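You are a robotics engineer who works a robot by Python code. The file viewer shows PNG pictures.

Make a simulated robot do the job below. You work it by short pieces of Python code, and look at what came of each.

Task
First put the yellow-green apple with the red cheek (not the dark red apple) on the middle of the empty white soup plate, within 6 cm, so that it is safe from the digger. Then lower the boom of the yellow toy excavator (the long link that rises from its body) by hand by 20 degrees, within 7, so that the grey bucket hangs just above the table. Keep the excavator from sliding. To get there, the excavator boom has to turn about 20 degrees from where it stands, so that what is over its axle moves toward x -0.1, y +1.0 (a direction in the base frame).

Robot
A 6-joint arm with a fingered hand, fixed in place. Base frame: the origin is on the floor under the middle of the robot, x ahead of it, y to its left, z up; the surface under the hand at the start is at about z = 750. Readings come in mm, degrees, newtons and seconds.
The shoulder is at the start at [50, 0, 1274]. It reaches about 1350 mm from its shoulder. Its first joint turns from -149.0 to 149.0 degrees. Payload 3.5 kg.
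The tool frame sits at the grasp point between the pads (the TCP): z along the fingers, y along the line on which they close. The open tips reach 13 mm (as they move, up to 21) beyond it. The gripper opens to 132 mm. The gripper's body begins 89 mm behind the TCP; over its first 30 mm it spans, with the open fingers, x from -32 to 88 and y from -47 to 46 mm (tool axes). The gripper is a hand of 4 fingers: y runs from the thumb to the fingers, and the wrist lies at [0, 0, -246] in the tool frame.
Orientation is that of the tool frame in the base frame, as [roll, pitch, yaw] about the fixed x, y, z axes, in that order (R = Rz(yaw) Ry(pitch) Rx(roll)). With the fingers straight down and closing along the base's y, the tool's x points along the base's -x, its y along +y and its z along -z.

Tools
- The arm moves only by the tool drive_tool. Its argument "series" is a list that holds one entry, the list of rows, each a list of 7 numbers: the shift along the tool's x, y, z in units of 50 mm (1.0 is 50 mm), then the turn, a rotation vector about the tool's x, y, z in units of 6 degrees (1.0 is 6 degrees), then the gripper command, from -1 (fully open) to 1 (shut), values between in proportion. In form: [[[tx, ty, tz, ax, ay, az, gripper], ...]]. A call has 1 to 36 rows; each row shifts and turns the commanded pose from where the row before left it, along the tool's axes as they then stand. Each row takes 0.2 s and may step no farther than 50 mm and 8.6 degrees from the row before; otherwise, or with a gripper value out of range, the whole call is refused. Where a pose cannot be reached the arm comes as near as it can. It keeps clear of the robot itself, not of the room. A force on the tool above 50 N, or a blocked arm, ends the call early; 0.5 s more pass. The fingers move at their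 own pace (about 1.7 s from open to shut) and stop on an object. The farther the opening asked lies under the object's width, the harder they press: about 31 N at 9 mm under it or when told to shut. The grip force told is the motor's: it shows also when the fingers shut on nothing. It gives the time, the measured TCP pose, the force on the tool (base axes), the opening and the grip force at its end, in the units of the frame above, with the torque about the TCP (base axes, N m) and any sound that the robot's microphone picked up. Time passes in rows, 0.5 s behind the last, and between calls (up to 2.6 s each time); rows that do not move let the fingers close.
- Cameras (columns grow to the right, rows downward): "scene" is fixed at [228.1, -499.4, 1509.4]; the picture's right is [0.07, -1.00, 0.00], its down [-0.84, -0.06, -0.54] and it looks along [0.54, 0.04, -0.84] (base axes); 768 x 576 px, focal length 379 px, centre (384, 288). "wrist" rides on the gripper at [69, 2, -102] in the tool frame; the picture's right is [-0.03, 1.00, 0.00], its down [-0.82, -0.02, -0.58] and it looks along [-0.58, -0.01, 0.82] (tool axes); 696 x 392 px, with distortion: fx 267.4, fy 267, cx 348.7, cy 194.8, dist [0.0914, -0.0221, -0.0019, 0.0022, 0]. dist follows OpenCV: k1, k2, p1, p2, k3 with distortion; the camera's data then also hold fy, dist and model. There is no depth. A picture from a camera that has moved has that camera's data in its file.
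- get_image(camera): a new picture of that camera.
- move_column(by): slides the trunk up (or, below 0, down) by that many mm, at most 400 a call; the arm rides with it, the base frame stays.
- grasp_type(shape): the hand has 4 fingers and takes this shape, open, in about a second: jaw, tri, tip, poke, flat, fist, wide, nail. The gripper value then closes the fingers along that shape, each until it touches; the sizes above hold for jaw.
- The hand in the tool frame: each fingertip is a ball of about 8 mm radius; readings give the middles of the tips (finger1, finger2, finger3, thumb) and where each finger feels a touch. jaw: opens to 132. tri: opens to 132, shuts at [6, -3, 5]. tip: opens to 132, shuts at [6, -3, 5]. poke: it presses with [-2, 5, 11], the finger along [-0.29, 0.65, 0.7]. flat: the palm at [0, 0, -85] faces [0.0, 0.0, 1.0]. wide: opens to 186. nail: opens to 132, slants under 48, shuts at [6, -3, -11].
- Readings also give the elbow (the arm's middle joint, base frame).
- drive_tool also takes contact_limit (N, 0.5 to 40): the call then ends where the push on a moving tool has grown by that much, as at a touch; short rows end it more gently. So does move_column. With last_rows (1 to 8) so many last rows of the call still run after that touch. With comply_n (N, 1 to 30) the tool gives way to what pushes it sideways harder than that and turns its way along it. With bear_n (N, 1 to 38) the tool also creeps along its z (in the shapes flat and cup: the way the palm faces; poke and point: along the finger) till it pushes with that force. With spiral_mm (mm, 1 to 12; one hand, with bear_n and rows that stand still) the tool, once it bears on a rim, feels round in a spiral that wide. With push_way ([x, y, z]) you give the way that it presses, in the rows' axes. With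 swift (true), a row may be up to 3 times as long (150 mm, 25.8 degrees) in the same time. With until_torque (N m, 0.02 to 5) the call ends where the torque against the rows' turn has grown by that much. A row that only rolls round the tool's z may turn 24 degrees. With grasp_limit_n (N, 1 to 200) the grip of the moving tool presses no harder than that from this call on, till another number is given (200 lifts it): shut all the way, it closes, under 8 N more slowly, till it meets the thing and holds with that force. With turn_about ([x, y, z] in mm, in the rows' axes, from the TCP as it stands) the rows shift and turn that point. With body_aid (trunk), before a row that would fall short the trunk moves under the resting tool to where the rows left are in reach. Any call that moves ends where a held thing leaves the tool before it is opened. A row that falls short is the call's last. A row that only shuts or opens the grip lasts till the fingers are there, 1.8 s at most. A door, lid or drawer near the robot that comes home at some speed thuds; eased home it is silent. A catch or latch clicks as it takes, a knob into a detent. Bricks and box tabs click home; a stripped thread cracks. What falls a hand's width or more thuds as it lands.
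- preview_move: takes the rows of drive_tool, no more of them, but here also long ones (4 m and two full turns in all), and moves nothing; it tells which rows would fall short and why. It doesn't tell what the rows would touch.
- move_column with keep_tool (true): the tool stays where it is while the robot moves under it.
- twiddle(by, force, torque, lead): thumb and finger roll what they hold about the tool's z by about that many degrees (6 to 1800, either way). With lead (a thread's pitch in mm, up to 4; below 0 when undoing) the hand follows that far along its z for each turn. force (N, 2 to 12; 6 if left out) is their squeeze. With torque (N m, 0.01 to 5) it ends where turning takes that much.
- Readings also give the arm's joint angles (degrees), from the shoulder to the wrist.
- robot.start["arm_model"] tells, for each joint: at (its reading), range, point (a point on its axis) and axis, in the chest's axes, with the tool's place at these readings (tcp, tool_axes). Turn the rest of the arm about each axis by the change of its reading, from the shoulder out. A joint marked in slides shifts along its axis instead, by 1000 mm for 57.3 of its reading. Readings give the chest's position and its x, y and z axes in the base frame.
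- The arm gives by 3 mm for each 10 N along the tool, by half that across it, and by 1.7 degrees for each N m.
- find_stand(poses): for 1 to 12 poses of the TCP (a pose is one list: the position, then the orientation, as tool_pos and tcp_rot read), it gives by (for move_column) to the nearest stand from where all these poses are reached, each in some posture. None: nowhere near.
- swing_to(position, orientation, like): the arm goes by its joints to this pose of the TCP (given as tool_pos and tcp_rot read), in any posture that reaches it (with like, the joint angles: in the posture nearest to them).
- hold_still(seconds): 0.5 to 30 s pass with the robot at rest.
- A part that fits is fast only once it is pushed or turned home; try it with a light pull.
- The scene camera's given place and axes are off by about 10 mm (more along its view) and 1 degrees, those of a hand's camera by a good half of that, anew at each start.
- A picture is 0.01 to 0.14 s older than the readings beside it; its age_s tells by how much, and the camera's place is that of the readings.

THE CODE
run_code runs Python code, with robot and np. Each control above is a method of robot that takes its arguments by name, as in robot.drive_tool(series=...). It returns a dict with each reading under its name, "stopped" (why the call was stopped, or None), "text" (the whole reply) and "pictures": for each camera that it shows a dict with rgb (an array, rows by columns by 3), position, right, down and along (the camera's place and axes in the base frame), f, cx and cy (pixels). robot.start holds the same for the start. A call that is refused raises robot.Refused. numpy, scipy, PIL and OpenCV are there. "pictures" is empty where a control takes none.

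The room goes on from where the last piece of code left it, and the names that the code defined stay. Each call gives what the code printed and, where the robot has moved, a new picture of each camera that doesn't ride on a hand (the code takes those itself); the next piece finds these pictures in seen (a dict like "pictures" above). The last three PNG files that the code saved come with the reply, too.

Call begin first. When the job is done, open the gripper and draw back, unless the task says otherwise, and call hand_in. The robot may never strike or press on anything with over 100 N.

Request:
begin()

```text
The code runs in /workdir/runs/start0.
clock: 0.0
tool_pos: [694.1, -88.1, 1027.2]
tcp_rot: [180.0, 0.0, -180.0]
ft_force: [0.6, 0.7, 0.0]
moment: [-0.01, -0.02, 0.02]
finger_gap: 131.9
finger_force: 0.0
shape: jaw
fingertips: [[17.9, 73.2, 5.3], [-17.7, 73.9, 5.5], [-17.8, -73.2, 4.4], [19.0, -73.8, 4.7]]
joint angles: [7.8, 0.0, 4.9, 4.9, 0.0, -90.0, -97.7]
elbow: [597.1, -74.8, 1273.7]
trunk travel left (down, up): [-939.0, 31.0]
chest position: [0.4, -0.1, 1273.6]
chest axes: [[1.0, -0.0002, 0.0], [0.0002, 1.0, 0.0], [0.0, 0.0, 1.0]]
at 0 s; pictures: scene
```

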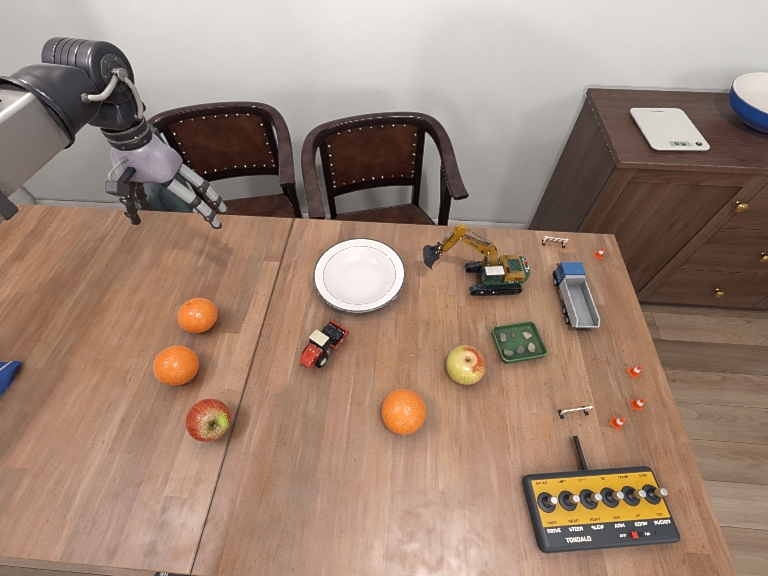

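```python
import numpy as np, cv2
from PIL import Image
print(robot.start.keys())
print(robot.start['arm_model'])
print(robot.start['text'])
p=robot.start['pictures']['scene']
print({k:v for k,v in p.items() if k!='rgb'})
im=Image.fromarray(p['rgb'])
im.crop((400,200,620,400)).resize((1100,1000),Image.LANCZOS).save('crop.png')
r=robot.get_image(camera='wrist')
w=r['pictures']['wrist']
print({k:v for k,v in w.items() if k!='rgb'})
Image.fromarray(w['rgb']).save('w.png')
```

```text
dict_keys(['stopped', 'text', 'clock', 'tool_pos', 'tcp_rot', 'ft_force', 'moment', 'finger_gap', 'finger_force', 'shape', 'fingertips', 'joint angles', 'elbow', 'trunk travel left (down, up)', 'chest position', 'chest axes', 'pictures', 'arm_model'])
{'at': [7.76, 0.0, 4.88, 4.88, 0.0, -90.0, -97.75], 'range': [[-147.0, 147.0], [0.0, 0.0], [0.0, 18.0], [0.0, 18.0], [-164.0, 164.0], [-115.0, 115.0], [-172.0, 172.0]], 'point': [[50.0, 0.0, -110.0], [50.0, 0.0, 0.0], [491.1, -60.1, 0.0], [595.3, -74.3, 0.0], [595.3, -74.3, 0.0], [694.4, -87.8, 0.0], [694.4, -87.8, -65.0]], 'axis': [[0.0, 0.0, -1.0], [0.0, 0.0, 0.0], [0.9909, -0.1349, 0.0], [0.9909, -0.1349, 0.0], [0.9909, -0.1349, 0.0], [-0.1349, -0.9909, 0.0001], [-0.0001, -0.0001, -1.0]], 'slides': [False, False, True, True, False, False, False], 'tcp': [694.4, -87.8, -246.3], 'tool_axes': [[-1.0, 0.0002, 0.0001], [0.0002, 1.0, -0.0001], [-0.0001, -0.0001, -1.0]]}
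clock: 0.0
tool_pos: [694.1, -88.1, 1027.2]
tcp_rot: [180.0, 0.0, -180.0]
ft_force: [0.6, 0.7, 0.0]
moment: [-0.01, -0.02, 0.02]
finger_gap: 131.9
finger_force: 0.0
shape: jaw
fingertips: [[17.9, 73.2, 5.3], [-17.7, 73.9, 5.5], [-17.8, -73.2, 4.4], [19.0, -73.8, 4.7]]
joint angles: [7.8, 0.0, 4.9, 4.9, 0.0, -90.0, -97.7]
elbow: [597.1, -74.8, 1273.7]
trunk travel left (down, up): [-939.0, 31.0]
chest position: [0.4, -0.1, 1273.6]
chest axes: [[1.0, -0.0002, 0.0], [0.0002, 1.0, 0.0], [0.0, 0.0, 1.0]]
{'position': array([ 228.1, -499.4, 1509.4]), 'right': array([ 0.0689, -0.9976,  0.    ]), 'down': array([-0.8375, -0.0578, -0.5434]), 'along': array([ 0.5422,  0.0374, -0.8394]), 'f': 378.6, 'cx': 384.0, 'cy': 288.0, 'age_s': 0.084}
{'position': array([ 624.3,  -86. , 1129.1]), 'right': array([ 2.440e-02,  9.997e-01, -4.000e-04]), 'down': array([ 0.8154, -0.0197,  0.5786]), 'along': array([ 0.5785, -0.0144, -0.8157]), 'f': 267.4, 'cx': 348.7, 'cy': 194.8, 'fy': 267.0, 'dist': array([ 0.0914, -0.0221, -0.0019,  0.0022,  0.    ]), 'model': 'radial', 'age_s': 0.081}
at 0 s; pictures: crop.png, w.png
```

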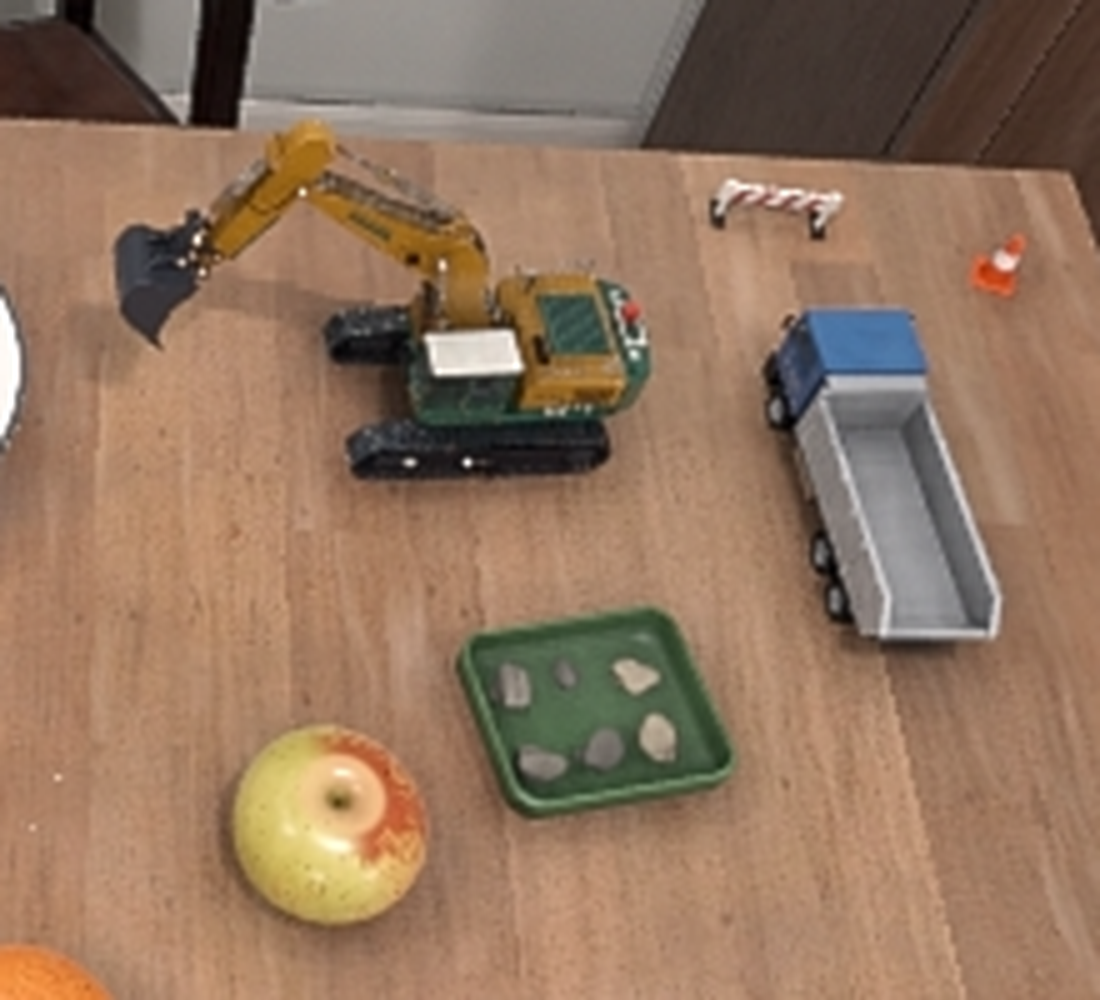

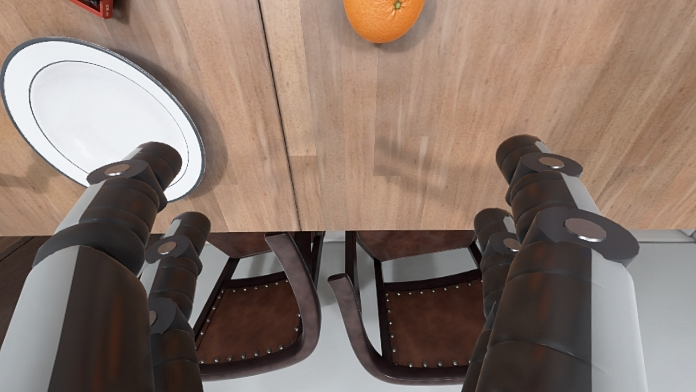

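```python
from scipy.spatial.transform import Rotation as Rot
def ray(cam,u,v):
    if 'dist' in cam:
        K=np.array([[cam['f'],0,cam['cx']],[0,cam['fy'],cam['cy']],[0,0,1]])
        x,y=cv2.undistortPoints(np.array([[[u,v]]],float),K,np.array(cam['dist'],float))[0,0]
    else:
        x=(u-cam['cx'])/cam['f']; y=(v-cam['cy'])/cam['f']
    d=x*np.array(cam['right'])+y*np.array(cam['down'])+np.array(cam['along'])
    return np.array(cam['position'],float), d/np.linalg.norm(d)
def onz(cam,u,v,z):
    o,d=ray(cam,u,v); return o+d*(z-o[2])/d[2]
def proj(cam,P):
    P=np.atleast_2d(np.array(P,float))-cam['position']
    c=np.stack([P@cam['right'],P@cam['down'],P@cam['along']],1)
    if 'dist' in cam:
        K=np.array([[cam['f'],0,cam['cx']],[0,cam['fy'],cam['cy']],[0,0,1]])
        return cv2.projectPoints(c,np.zeros(3),np.zeros(3),K,np.array(cam['dist'],float))[0][:,0]
    return np.stack([cam['cx']+cam['f']*c[:,0]/c[:,2],cam['cy']+cam['f']*c[:,1]/c[:,2]],1)
def tri(obs):
    A=np.zeros((3,3));b=np.zeros(3)
    rs=[ray(*o) for o in obs]
    for o,d in rs:
        M=np.eye(3)-np.outer(d,d);A+=M;b+=M@o
    P=np.linalg.solve(A,b)
    return P,[np.linalg.norm(np.cross(P-o,d)) for o,d in rs]
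S0=robot.start['pictures']['scene']
np.set_printoptions(precision=1,suppress=True)
print('apple',onz(S0,465.5,365,790))
print('plate',onz(S0,359.5,274,780))
for n,(u,v) in dict(track1=(470,295),track2=(522,293),track3=(466,271),orange=(403,412),tray=(519,342),tractor=(325,345)).items(): print(n,onz(S0,u,v,750))
print('apple diam',39/378.6*((onz(S0,465.5,365,790)-S0['position'])@S0['along']))
print(onz(w,100,118,775))
```

```text
apple [ 521.  -642.6  790. ]
plate [ 734.4 -406.7  780. ]
track1 [ 713.  -669.5  750. ]
track2 [ 727.1 -792.7  750. ]
track3 [ 782.3 -663.5  750. ]
orange [ 430.6 -523.   750. ]
tray [ 598.6 -769.9  750. ]
tractor [ 562.3 -347.6  750. ]
apple diam 78.00994398356245
[ 747. -410.  775.]
at 0 s; pictures: none, as the robot has not moved
```

```python
state={'r':robot.start,'g':-1.0}
def Rof(rpy): return Rot.from_euler('xyz',rpy,degrees=True)
def show(r):
    print({k:r[k] for k in ['stopped','tool_pos','tcp_rot','ft_force','moment','finger_gap','finger_force','joint angles'] if k in r})
def cur():
    r=state['r']; return np.array(r['tool_pos'],float),Rof(r['tcp_rot'])
def rows_to(p0,R0,p1,R1,g,step=40,astep=7):
    dp=np.array(p1,float)-p0
    rv=(R0.inv()*R1).as_rotvec()
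    n=int(max(1,np.ceil(np.linalg.norm(dp)/step),np.ceil(np.degrees(np.linalg.norm(rv))/astep)))
    rows=[]
    for i in range(n):
        Ri=R0*Rot.from_rotvec(rv*i/n)
        t=Ri.inv().apply(dp/n)/50
        rows.append([*map(float,t),*map(float,np.degrees(rv)/n/6),float(g)])
    return rows
def drive(rows,**kw):
    r=robot.drive_tool(series=[rows],**kw); state['r']=r; state['g']=rows[-1][6]; return r
def go(p,R=None,g=None,step=40,astep=7,quiet=False,**kw):
    p0,R0=cur()
    if R is None: R=R0
    if g is None: g=state['g']
    rows=rows_to(p0,R0,p,R,g,step,astep)
    while rows:
        r=drive(rows[:36],**kw); rows=rows[36:]
        if r['stopped']: break
    if not quiet: show(r)
    return r
def prev(p,R):
    p0,R0=cur()
    print(robot.preview_move(series=[rows_to(p0,R0,p,R,state['g'],60,10)])['text'])
def snap(name,cam='wrist',scale=2):
    c=robot.get_image(camera=cam)['pictures'][cam]
    im=Image.fromarray(c['rgb']); im.resize((im.width*scale,im.height*scale),Image.LANCZOS).save(name+'.png')
    return c
DOWN=Rof([180,0,180])
prev([480,-640,1000],DOWN)
r=go([480,-640,1000],DOWN)
print(r['text'])
W1=snap('w1')
```

```text
would fall short: row 2, 3, 4, 5, 6, 7, 8, 9, 10 (row 2: the arm can't take that pose from this posture; short by 60.0 mm and 0.0 degrees; no clear posture reaches the last pose from here; with body_aid the robot looks for a place from which the rows are in reach)
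fingertips at the last pose, as now bent (base frame): [[462.0, -566.0, 996.0], [498.0, -566.0, 996.0], [498.0, -714.0, 996.0], [462.0, -714.0, 996.0]]
{'stopped': None, 'tool_pos': [666.7, -163.1, 1028.1], 'tcp_rot': [179.9, 0.0, -180.0], 'ft_force': [0.1, -0.5, 0.5], 'moment': [-0.01, -0.03, -0.01], 'finger_gap': 131.9, 'finger_force': 0.0, 'joint angles': [14.9, 0.0, 4.5, 4.5, 0.1, -90.0, -104.9]}
clock: 1.0
tool_pos: [666.7, -163.1, 1028.1]
tcp_rot: [179.9, 0.0, -180.0]
ft_force: [0.1, -0.5, 0.5]
moment: [-0.01, -0.03, -0.01]
finger_gap: 131.9
finger_force: 0.0
shape: jaw
fingertips: [[17.9, 73.2, 5.3], [-17.7, 73.9, 5.5], [-17.8, -73.2, 4.4], [19.0, -73.8, 4.7]]
joint angles: [14.9, 0.0, 4.5, 4.5, 0.1, -90.0, -104.9]
elbow: [567.6, -135.9, 1274.7]
out of reach, approached as far as the arm can: row 3 (row 3: the arm can't take that pose from this posture; short by 39.0 mm and 0.0 degrees)
joints allow a turn about the tool's z of: [270.0, -60.0]
trunk travel left (down, up): [-939.0, 31.0]
chest position: [0.5, 0.1, 1273.6]
chest axes: [[1.0, 0.0, -0.0001], [0.0, 1.0, -0.0002], [0.0001, 0.0002, 1.0]]
at 1 s; pictures: scene, w1.png
```

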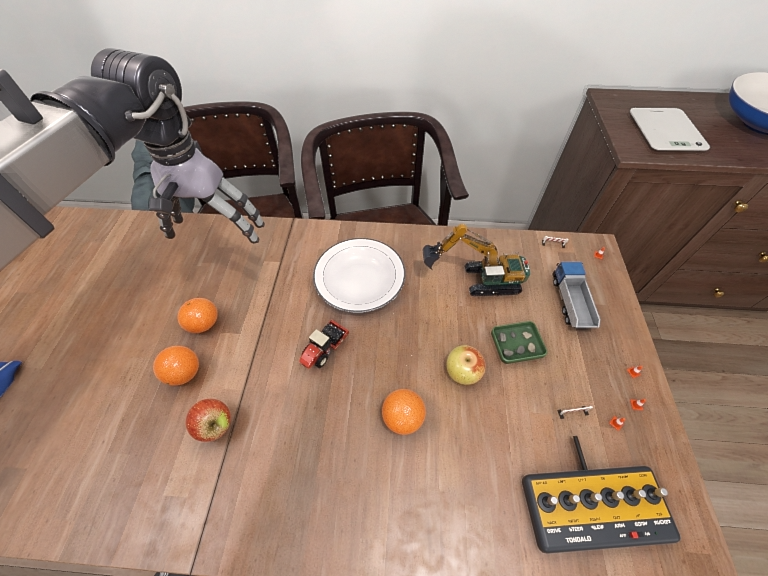

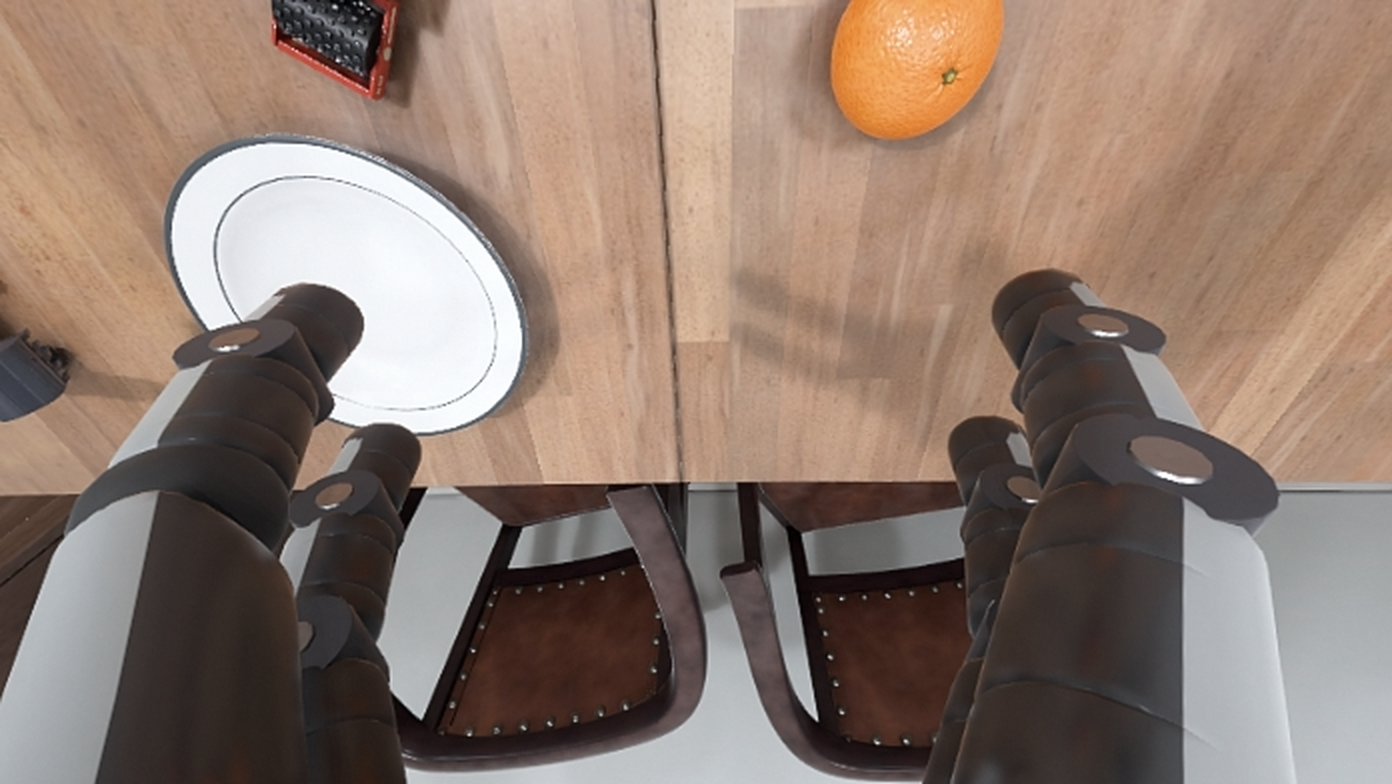

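```python
p0,R0=cur()
prev([480,-640,p0[2]],DOWN)
for dz in [-3,-10,-20,-40,10]:
    print(dz); prev(p0+[0,0,dz],DOWN)
print(robot.find_stand(poses=[[521,-643,790,180,0,180]])['text'])
```

```text
would fall short: row 7, 8, 9 (row 7: the arm can't take that pose from this posture; short by 20.0 mm and 0.0 degrees; another posture of the arm reaches the last pose; with body_aid the robot looks for a place from which the rows are in reach)
fingertips at the last pose, as now bent (base frame): [[463.0, -566.0, 1024.0], [499.0, -566.0, 1024.0], [499.0, -714.0, 1024.0], [463.0, -714.0, 1024.0]]
-3
every row is in reach
fingertips at the last pose, as now bent (base frame): [[649.0, -89.0, 1020.0], [685.0, -89.0, 1020.0], [685.0, -237.0, 1020.0], [649.0, -237.0, 1020.0]]
-10
would fall short: row 1 (row 1: the arm can't take that pose from this posture; short by 10.0 mm and 0.0 degrees; no clear posture reaches the last pose from here; with body_aid the robot looks for a place from which the rows are in reach)
fingertips at the last pose, as now bent (base frame): [[649.0, -89.0, 1013.0], [685.0, -89.0, 1013.0], [685.0, -237.0, 1013.0], [649.0, -237.0, 1013.0]]
-20
would fall short: row 1 (row 1: the arm can't take that pose from this posture; short by 19.0 mm and 0.0 degrees; no clear posture reaches the last pose from here; with body_aid the robot looks for a place from which the rows are in reach)
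fingertips at the last pose, as now bent (base frame): [[649.0, -89.0, 1003.0], [685.0, -89.0, 1003.0], [685.0, -237.0, 1003.0], [649.0, -237.0, 1003.0]]
-40
would fall short: row 1 (row 1: the arm can't take that pose from this posture; short by 39.0 mm and 0.0 degrees; no clear posture reaches the last pose from here; with body_aid the robot looks for a place from which the rows are in reach)
fingertips at the last pose, as now bent (base frame): [[649.0, -90.0, 983.0], [685.0, -90.0, 983.0], [685.0, -238.0, 983.0], [649.0, -238.0, 983.0]]
10
would fall short: row 1 (row 1: the arm can't take that pose from this posture; short by 10.0 mm and 0.0 degrees; no clear posture reaches the last pose from here; with body_aid the robot looks for a place from which the rows are in reach)
fingertips at the last pose, as now bent (base frame): [[649.0, -89.0, 1033.0], [685.0, -89.0, 1033.0], [685.0, -237.0, 1033.0], [649.0, -237.0, 1033.0]]
by: None
at 1 s; pictures: scene
```

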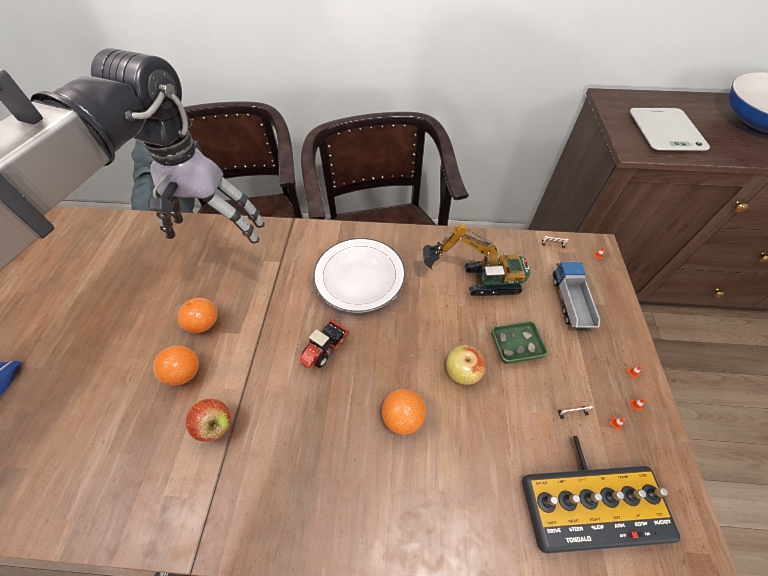

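```python
p0,R0=cur()
for yaw in [180,165,150,135,120,90]:
    print(yaw); prev([480,-640,p0[2]],Rof([180,0,yaw]))
for z in [1027.2,1027.6,1028]:
    print(z); prev([480,-640,z],DOWN)
```

```text
180
would fall short: row 7, 8, 9 (row 7: the arm can't take that pose from this posture; short by 20.0 mm and 0.0 degrees; another posture of the arm reaches the last pose; with body_aid the robot looks for a place from which the rows are in reach)
fingertips at the last pose, as now bent (base frame): [[463.0, -566.0, 1024.0], [499.0, -566.0, 1024.0], [499.0, -714.0, 1024.0], [463.0, -714.0, 1024.0]]
165
would fall short: row 7, 8, 9 (row 7: the arm can't take that pose from this posture; short by 20.0 mm and 1.0 degrees; another posture of the arm reaches the last pose; with body_aid the robot looks for a place from which the rows are in reach)
fingertips at the last pose, as now bent (base frame): [[482.0, -564.0, 1024.0], [517.0, -573.0, 1024.0], [479.0, -716.0, 1024.0], [444.0, -707.0, 1024.0]]
150
would fall short: row 7, 8, 9 (row 7: the arm can't take that pose from this posture; short by 21.0 mm and 1.0 degrees; another posture of the arm reaches the last pose; with body_aid the robot looks for a place from which the rows are in reach)
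fingertips at the last pose, as now bent (base frame): [[502.0, -567.0, 1024.0], [533.0, -585.0, 1024.0], [459.0, -713.0, 1024.0], [428.0, -695.0, 1024.0]]
135
would fall short: row 7, 8, 9 (row 7: the arm can't take that pose from this posture; short by 21.0 mm and 2.0 degrees; another posture of the arm reaches the last pose; with body_aid the robot looks for a place from which the rows are in reach)
fingertips at the last pose, as now bent (base frame): [[520.0, -575.0, 1024.0], [546.0, -601.0, 1024.0], [441.0, -706.0, 1024.0], [415.0, -680.0, 1024.0]]
120
would fall short: row 7, 8, 9 (row 7: the arm can't take that pose from this posture; short by 20.0 mm and 2.0 degrees; another posture of the arm reaches the last pose; with body_aid the robot looks for a place from which the rows are in reach)
fingertips at the last pose, as now bent (base frame): [[535.0, -588.0, 1024.0], [553.0, -619.0, 1024.0], [425.0, -693.0, 1024.0], [407.0, -662.0, 1024.0]]
90
would fall short: row 7, 8, 9, 10 (row 7: the arm can't take that pose from this posture; short by 19.0 mm and 3.0 degrees; another posture of the arm reaches the last pose; with body_aid the robot looks for a place from which the rows are in reach)
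fingertips at the last pose, as now bent (base frame): [[554.0, -622.0, 1024.0], [554.0, -658.0, 1024.0], [406.0, -658.0, 1024.0], [406.0, -622.0, 1024.0]]
1027.2
would fall short: row 8, 9 (row 8: the arm can't take that pose from this posture; short by 27.0 mm and 0.0 degrees; another posture of the arm reaches the last pose; with body_aid the robot looks for a place from which the rows are in reach)
fingertips at the last pose, as now bent (base frame): [[463.0, -566.0, 1023.0], [499.0, -566.0, 1023.0], [499.0, -714.0, 1023.0], [463.0, -714.0, 1023.0]]
1027.6
would fall short: row 7, 8, 9 (row 7: the arm can't take that pose from this posture; short by 10.0 mm and 0.0 degrees; another posture of the arm reaches the last pose; with body_aid the robot looks for a place from which the rows are in reach)
fingertips at the last pose, as now bent (base frame): [[463.0, -566.0, 1023.0], [499.0, -566.0, 1023.0], [499.0, -714.0, 1024.0], [463.0, -714.0, 1024.0]]
1028
would fall short: row 7, 8, 9 (row 7: the arm can't take that pose from this posture; short by 20.0 mm and 0.0 degrees; another posture of the arm reaches the last pose; with body_aid the robot looks for a place from which the rows are in reach)
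fingertips at the last pose, as now bent (base frame): [[463.0, -566.0, 1024.0], [499.0, -566.0, 1024.0], [499.0, -714.0, 1024.0], [463.0, -714.0, 1024.0]]
at 1 s; pictures: scene
```

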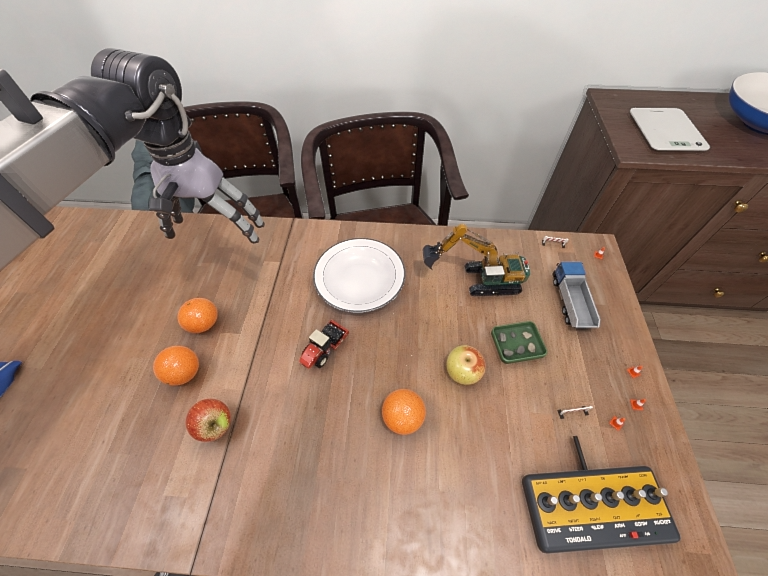

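```python
p0,R0=cur()
for z in [1024,1025,1026,1026.5]:
    print(z); prev([480,-640,z],DOWN)
d=np.array([480,-640])-p0[:2]
rows=[[-d[0]/50/13,d[1]/50/13,0,0,0,0,-1]]*13
print(robot.preview_move(series=[rows])['text'])
```

```text
1024
every row is in reach
fingertips at the last pose, as now bent (base frame): [[463.0, -566.0, 1020.0], [499.0, -566.0, 1020.0], [499.0, -714.0, 1020.0], [463.0, -714.0, 1020.0]]
1025
every row is in reach
fingertips at the last pose, as now bent (base frame): [[463.0, -566.0, 1021.0], [499.0, -566.0, 1021.0], [499.0, -714.0, 1021.0], [463.0, -714.0, 1021.0]]
1026
every row is in reach
fingertips at the last pose, as now bent (base frame): [[463.0, -566.0, 1022.0], [499.0, -566.0, 1022.0], [499.0, -714.0, 1022.0], [463.0, -714.0, 1022.0]]
1026.5
would fall short: row 8 (row 8: the arm can't take that pose from this posture; short by 9.0 mm and 0.0 degrees; another posture of the arm reaches the last pose; with body_aid the robot looks for a place from which the rows are in reach)
fingertips at the last pose, as now bent (base frame): [[463.0, -566.0, 1022.0], [499.0, -566.0, 1022.0], [499.0, -714.0, 1022.0], [463.0, -714.0, 1022.0]]
every row is in reach
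fingertips at the last pose, as now bent (base frame): [[462.0, -567.0, 1023.0], [498.0, -567.0, 1023.0], [498.0, -715.0, 1023.0], [462.0, -715.0, 1023.0]]
at 1 s; pictures: scene
```

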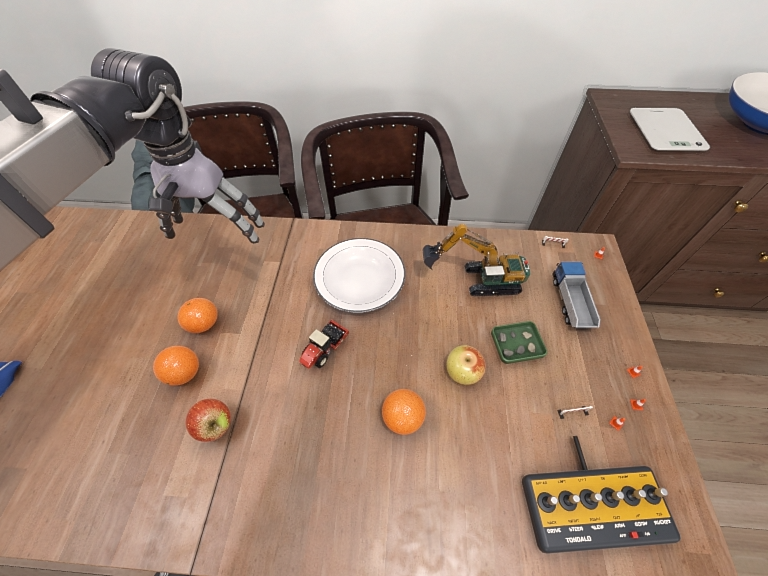

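```python
r=go([500,-640,1026],DOWN)
print(r['text'])
W1=snap('w1')
```

```text
{'stopped': None, 'tool_pos': [502.8, -642.1, 1028.4], 'tcp_rot': [179.9, 0.0, -180.0], 'ft_force': [0.1, 0.0, -0.4], 'moment': [-0.01, 0.01, 0.0], 'finger_gap': 131.9, 'finger_force': 0.1, 'joint angles': [54.9, 0.0, 8.8, 8.8, 0.0, -90.0, -144.9]}
clock: 4.2
tool_pos: [502.8, -642.1, 1028.4]
tcp_rot: [179.9, 0.0, -180.0]
ft_force: [0.1, 0.0, -0.4]
moment: [-0.01, 0.01, 0.0]
finger_gap: 131.9
finger_force: 0.1
shape: jaw
fingertips: [[17.9, 73.2, 5.3], [-17.7, 73.9, 5.5], [-17.8, -73.2, 4.4], [19.0, -73.8, 4.7]]
joint angles: [54.9, 0.0, 8.8, 8.8, 0.0, -90.0, -144.9]
elbow: [445.7, -561.0, 1273.5]
joints allow a turn about the tool's z of: [0.0, 0.0]
trunk travel left (down, up): [-939.0, 31.0]
chest position: [0.3, -0.2, 1273.6]
chest axes: [[1.0, -0.0001, 0.0001], [0.0001, 1.0, 0.0001], [-0.0001, -0.0001, 1.0]]
at 4 s; pictures: scene, w1.png
```

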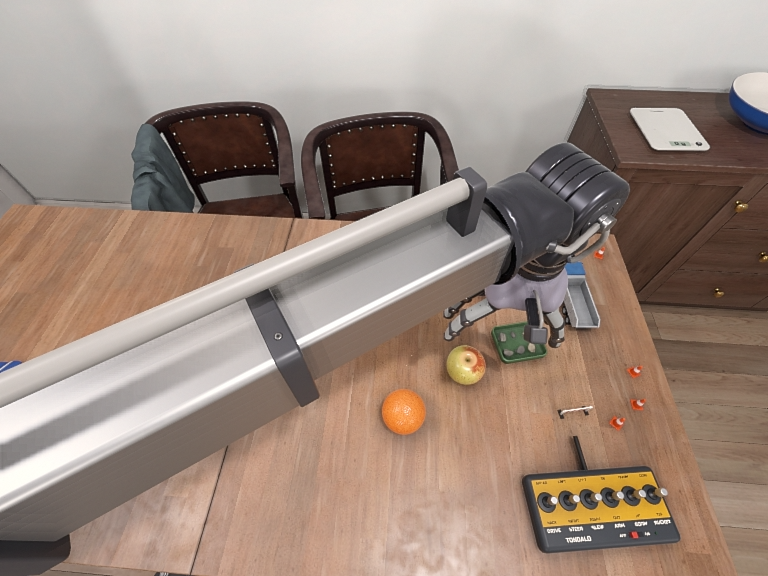

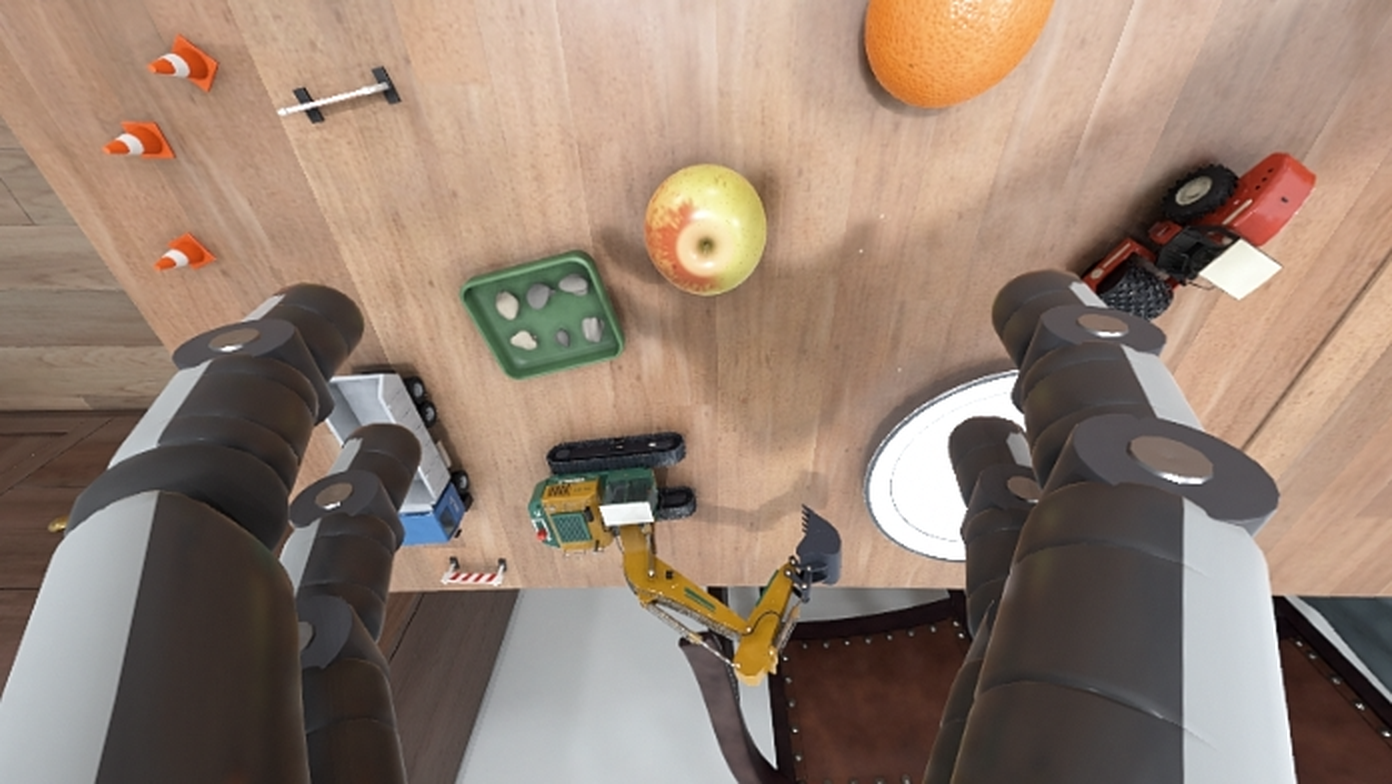

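```python
def col(by,**kw):
    r=robot.move_column(by=float(by),**kw); state['r']=r; show(r); return r
print(onz(W1,353,114.5,788))
r=col(-100)
W2=snap('w2')
```

```text
[ 549.5 -638.7  788. ]
{'stopped': None, 'tool_pos': [503.4, -642.5, 927.3], 'tcp_rot': [180.0, 0.0, -180.0], 'ft_force': [-0.7, -0.2, -0.4], 'moment': [0.0, -0.01, 0.02], 'finger_gap': 131.9, 'finger_force': 0.1, 'joint angles': [54.9, 0.0, 8.8, 8.8, 0.0, -90.0, -144.8]}
at 6 s; pictures: scene, w2.png
```

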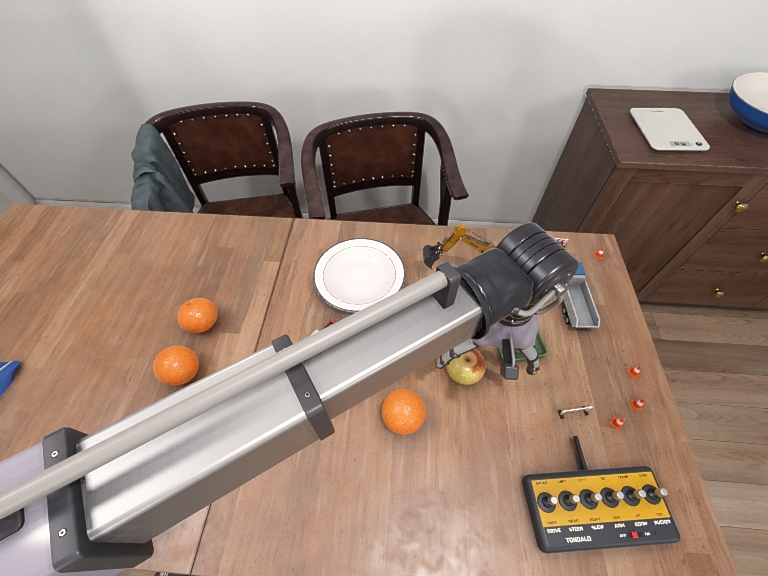

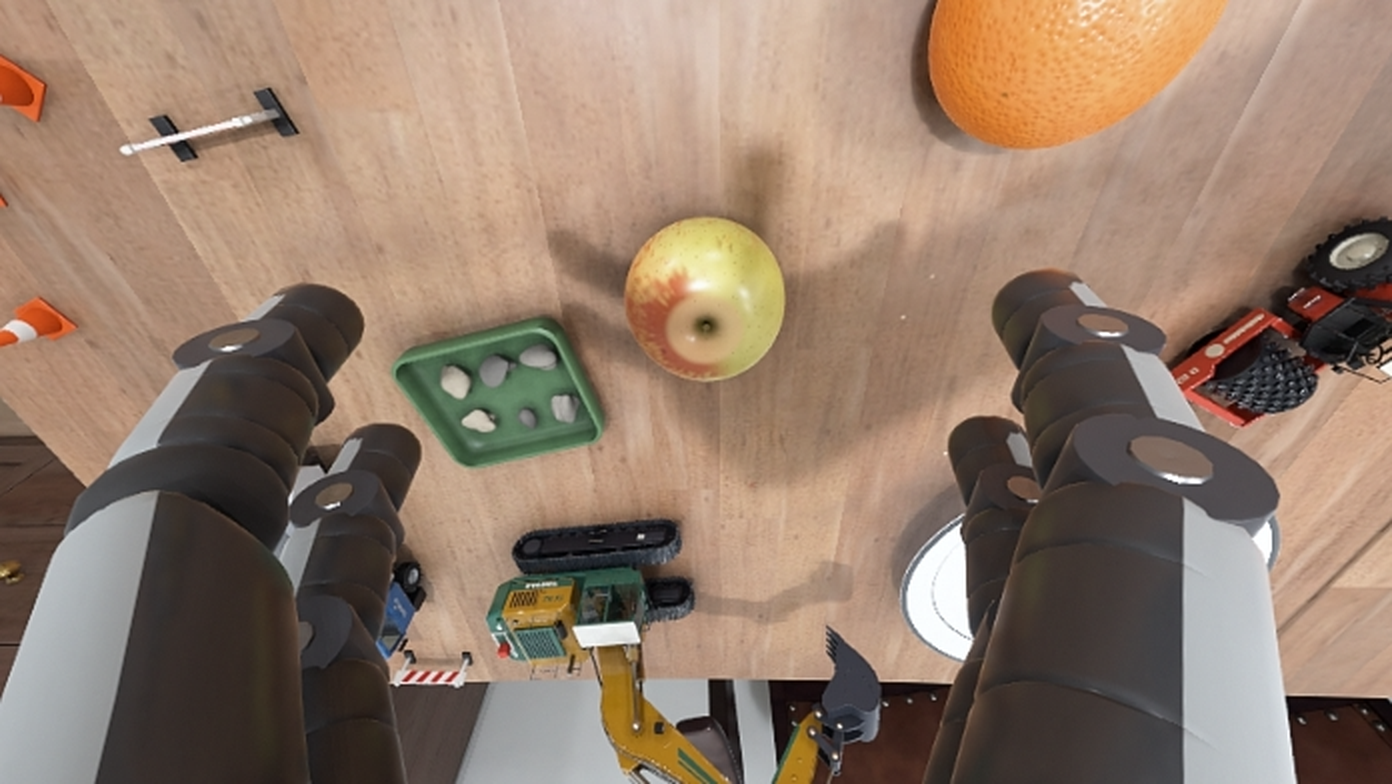

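```python
def sphere_dir(cam,pts):
    D=np.array([ray(cam,u,v)[1] for u,v in pts])
    n=np.linalg.lstsq(D,np.ones(len(D)),rcond=None)[0]
    c=1/np.linalg.norm(n); return n*c,np.arccos(c)
def s2(pts): return [((u+.5)/2-.5,(v+.5)/2-.5) for u,v in pts]
a1=s2([(707,164),(767,228),(707,295),(645,230)])
a2=s2([(705,217),(786,298),(707,381),(624,299)])
out=[]
for cam,a in [(W1,a1),(W2,a2)]:
    d,ang=sphere_dir(cam,a); print(d*100,np.degrees(ang))
    for z in [780,785,790]:
        t=(z-cam['position'][2])/d[2]; print(z,cam['position']+t*d,2*t*np.sin(ang))
print('stem',tri([(W1,*s2([(706,245)])[0]),(W2,*s2([(706,325)])[0])]))
print('stem3',tri([(W1,*s2([(706,245)])[0]),(W2,*s2([(706,325)])[0]),(S0,467.4,359.8)]))
p,R=cur()
tips=p+R.apply(np.array(state['r']['fingertips']))
print(proj(W2,tips)*2, proj(seen['scene'],tips))
Image.fromarray(seen['scene']['rgb']).crop((420,300,560,400)).resize((1120,800),Image.LANCZOS).save('c.png')
```

```text
[ 32.6   0.6 -94.5] 6.223635216109861
780 [ 554.  -639.1  780. ] 79.99353319348751
785 [ 552.3 -639.2  785. ] 78.84683690344326
790 [ 550.6 -639.2  790. ] 77.700140613399
[ 43.6   0.1 -90. ] 8.426003786921607
780 [ 553.9 -639.6  780. ] 81.19523633768007
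785 [ 551.4 -639.6  785. ] 79.56677191053046
790 [ 549.  -639.6  790. ] 77.93830748338083
stem (array([ 552.2, -639.3,  808.1]), [np.float64(0.026866949541013544), np.float64(0.026866949541006054)])
stem3 (array([ 530.9, -639.3,  835.2]), [np.float64(10.529277558541569), np.float64(5.827300630377367), np.float64(16.319434624786673)])
[[1039.7  292.1]
 [ 991.6  423. ]
 [ 408.8  437.3]
 [ 346.8  305. ]] [[436.6 352.7]
 [436.  333.4]
 [522.9 338.5]
 [526.1 358.9]]
at 6 s; pictures: c.png
```

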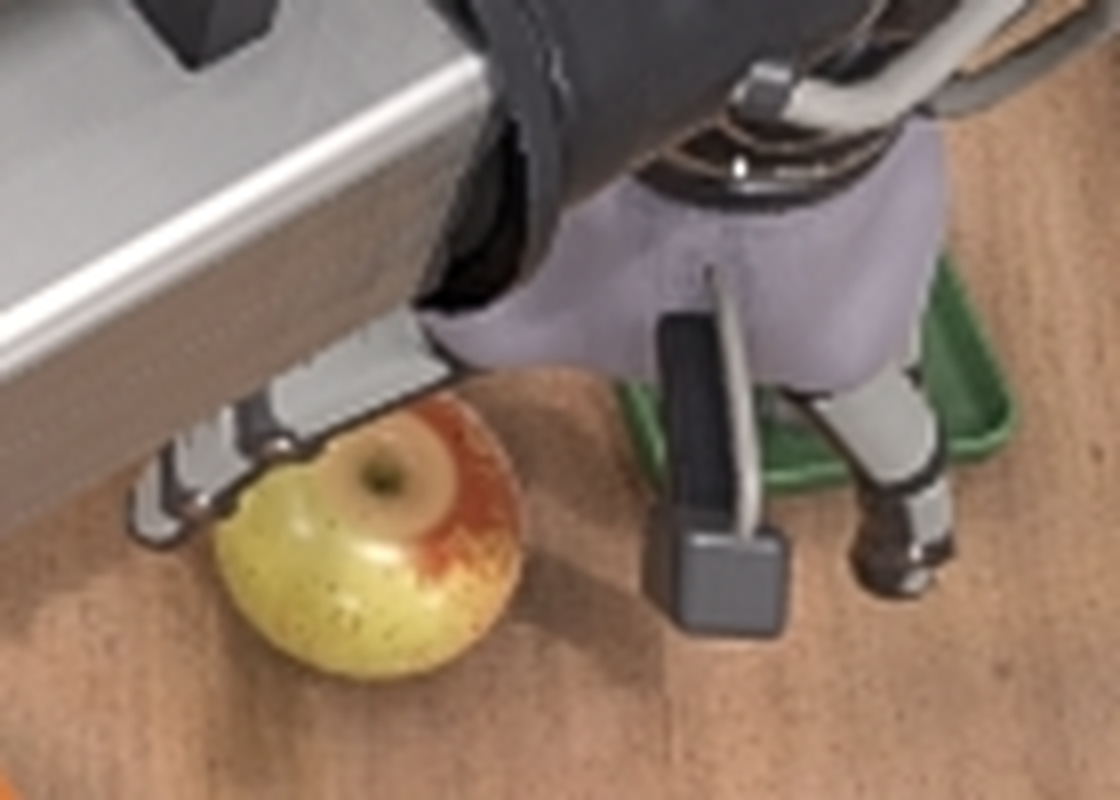

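```python
views=[]
def zlev(R=None):
    # reachable TCP height for orientation R
    r=state['r']; R=R or DOWN
    return r['chest position'][2]+246.3*R.apply([0,0,1])[2]-0.7
def lev(x,y,R,**kw): return go([x,y,zlev(R)],R,**kw)
def view(name=None):
    r=robot.get_image(camera='wrist'); c=r['pictures']['wrist']
    p,R=cur(); c=dict(c); c['tp']=p; c['tR']=R; views.append(c)
    if name:
        im=Image.fromarray(c['rgb']); im.resize((im.width*2,im.height*2),Image.LANCZOS).save(name+'.png')
    return c
view()
lev(520,-600,Rof([180,0,140])); view('a')
lev(540,-600,Rof([180,0,90])); view('b')
lev(570,-600,Rof([180,0,40])); view('c')
```

```text
{'stopped': None, 'tool_pos': [518.6, -599.6, 926.2], 'tcp_rot': [-179.6, 0.0, 139.7], 'ft_force': [-0.6, 0.4, 0.6], 'moment': [-0.01, -0.02, -0.01], 'finger_gap': 131.9, 'finger_force': 0.0, 'joint angles': [51.9, 0.0, 8.1, 8.1, -0.3, -89.9, -101.6]}
{'stopped': None, 'tool_pos': [542.6, -600.9, 927.4], 'tcp_rot': [180.0, -0.1, 90.1], 'ft_force': [0.2, 0.2, 0.4], 'moment': [0.03, -0.01, -0.02], 'finger_gap': 131.9, 'finger_force': 0.0, 'joint angles': [50.7, 0.0, 8.5, 8.5, 0.2, -90.1, -50.9]}
{'stopped': None, 'tool_pos': [568.8, -599.0, 928.6], 'tcp_rot': [179.6, -0.3, 40.3], 'ft_force': [-0.3, 0.1, -0.6], 'moment': [0.0, -0.03, -0.01], 'finger_gap': 131.9, 'finger_force': 0.1, 'joint angles': [49.3, 0.0, 8.9, 8.9, 0.3, -89.7, 0.5]}
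at 11 s; pictures: scene, a.png, b.png, c.png
```

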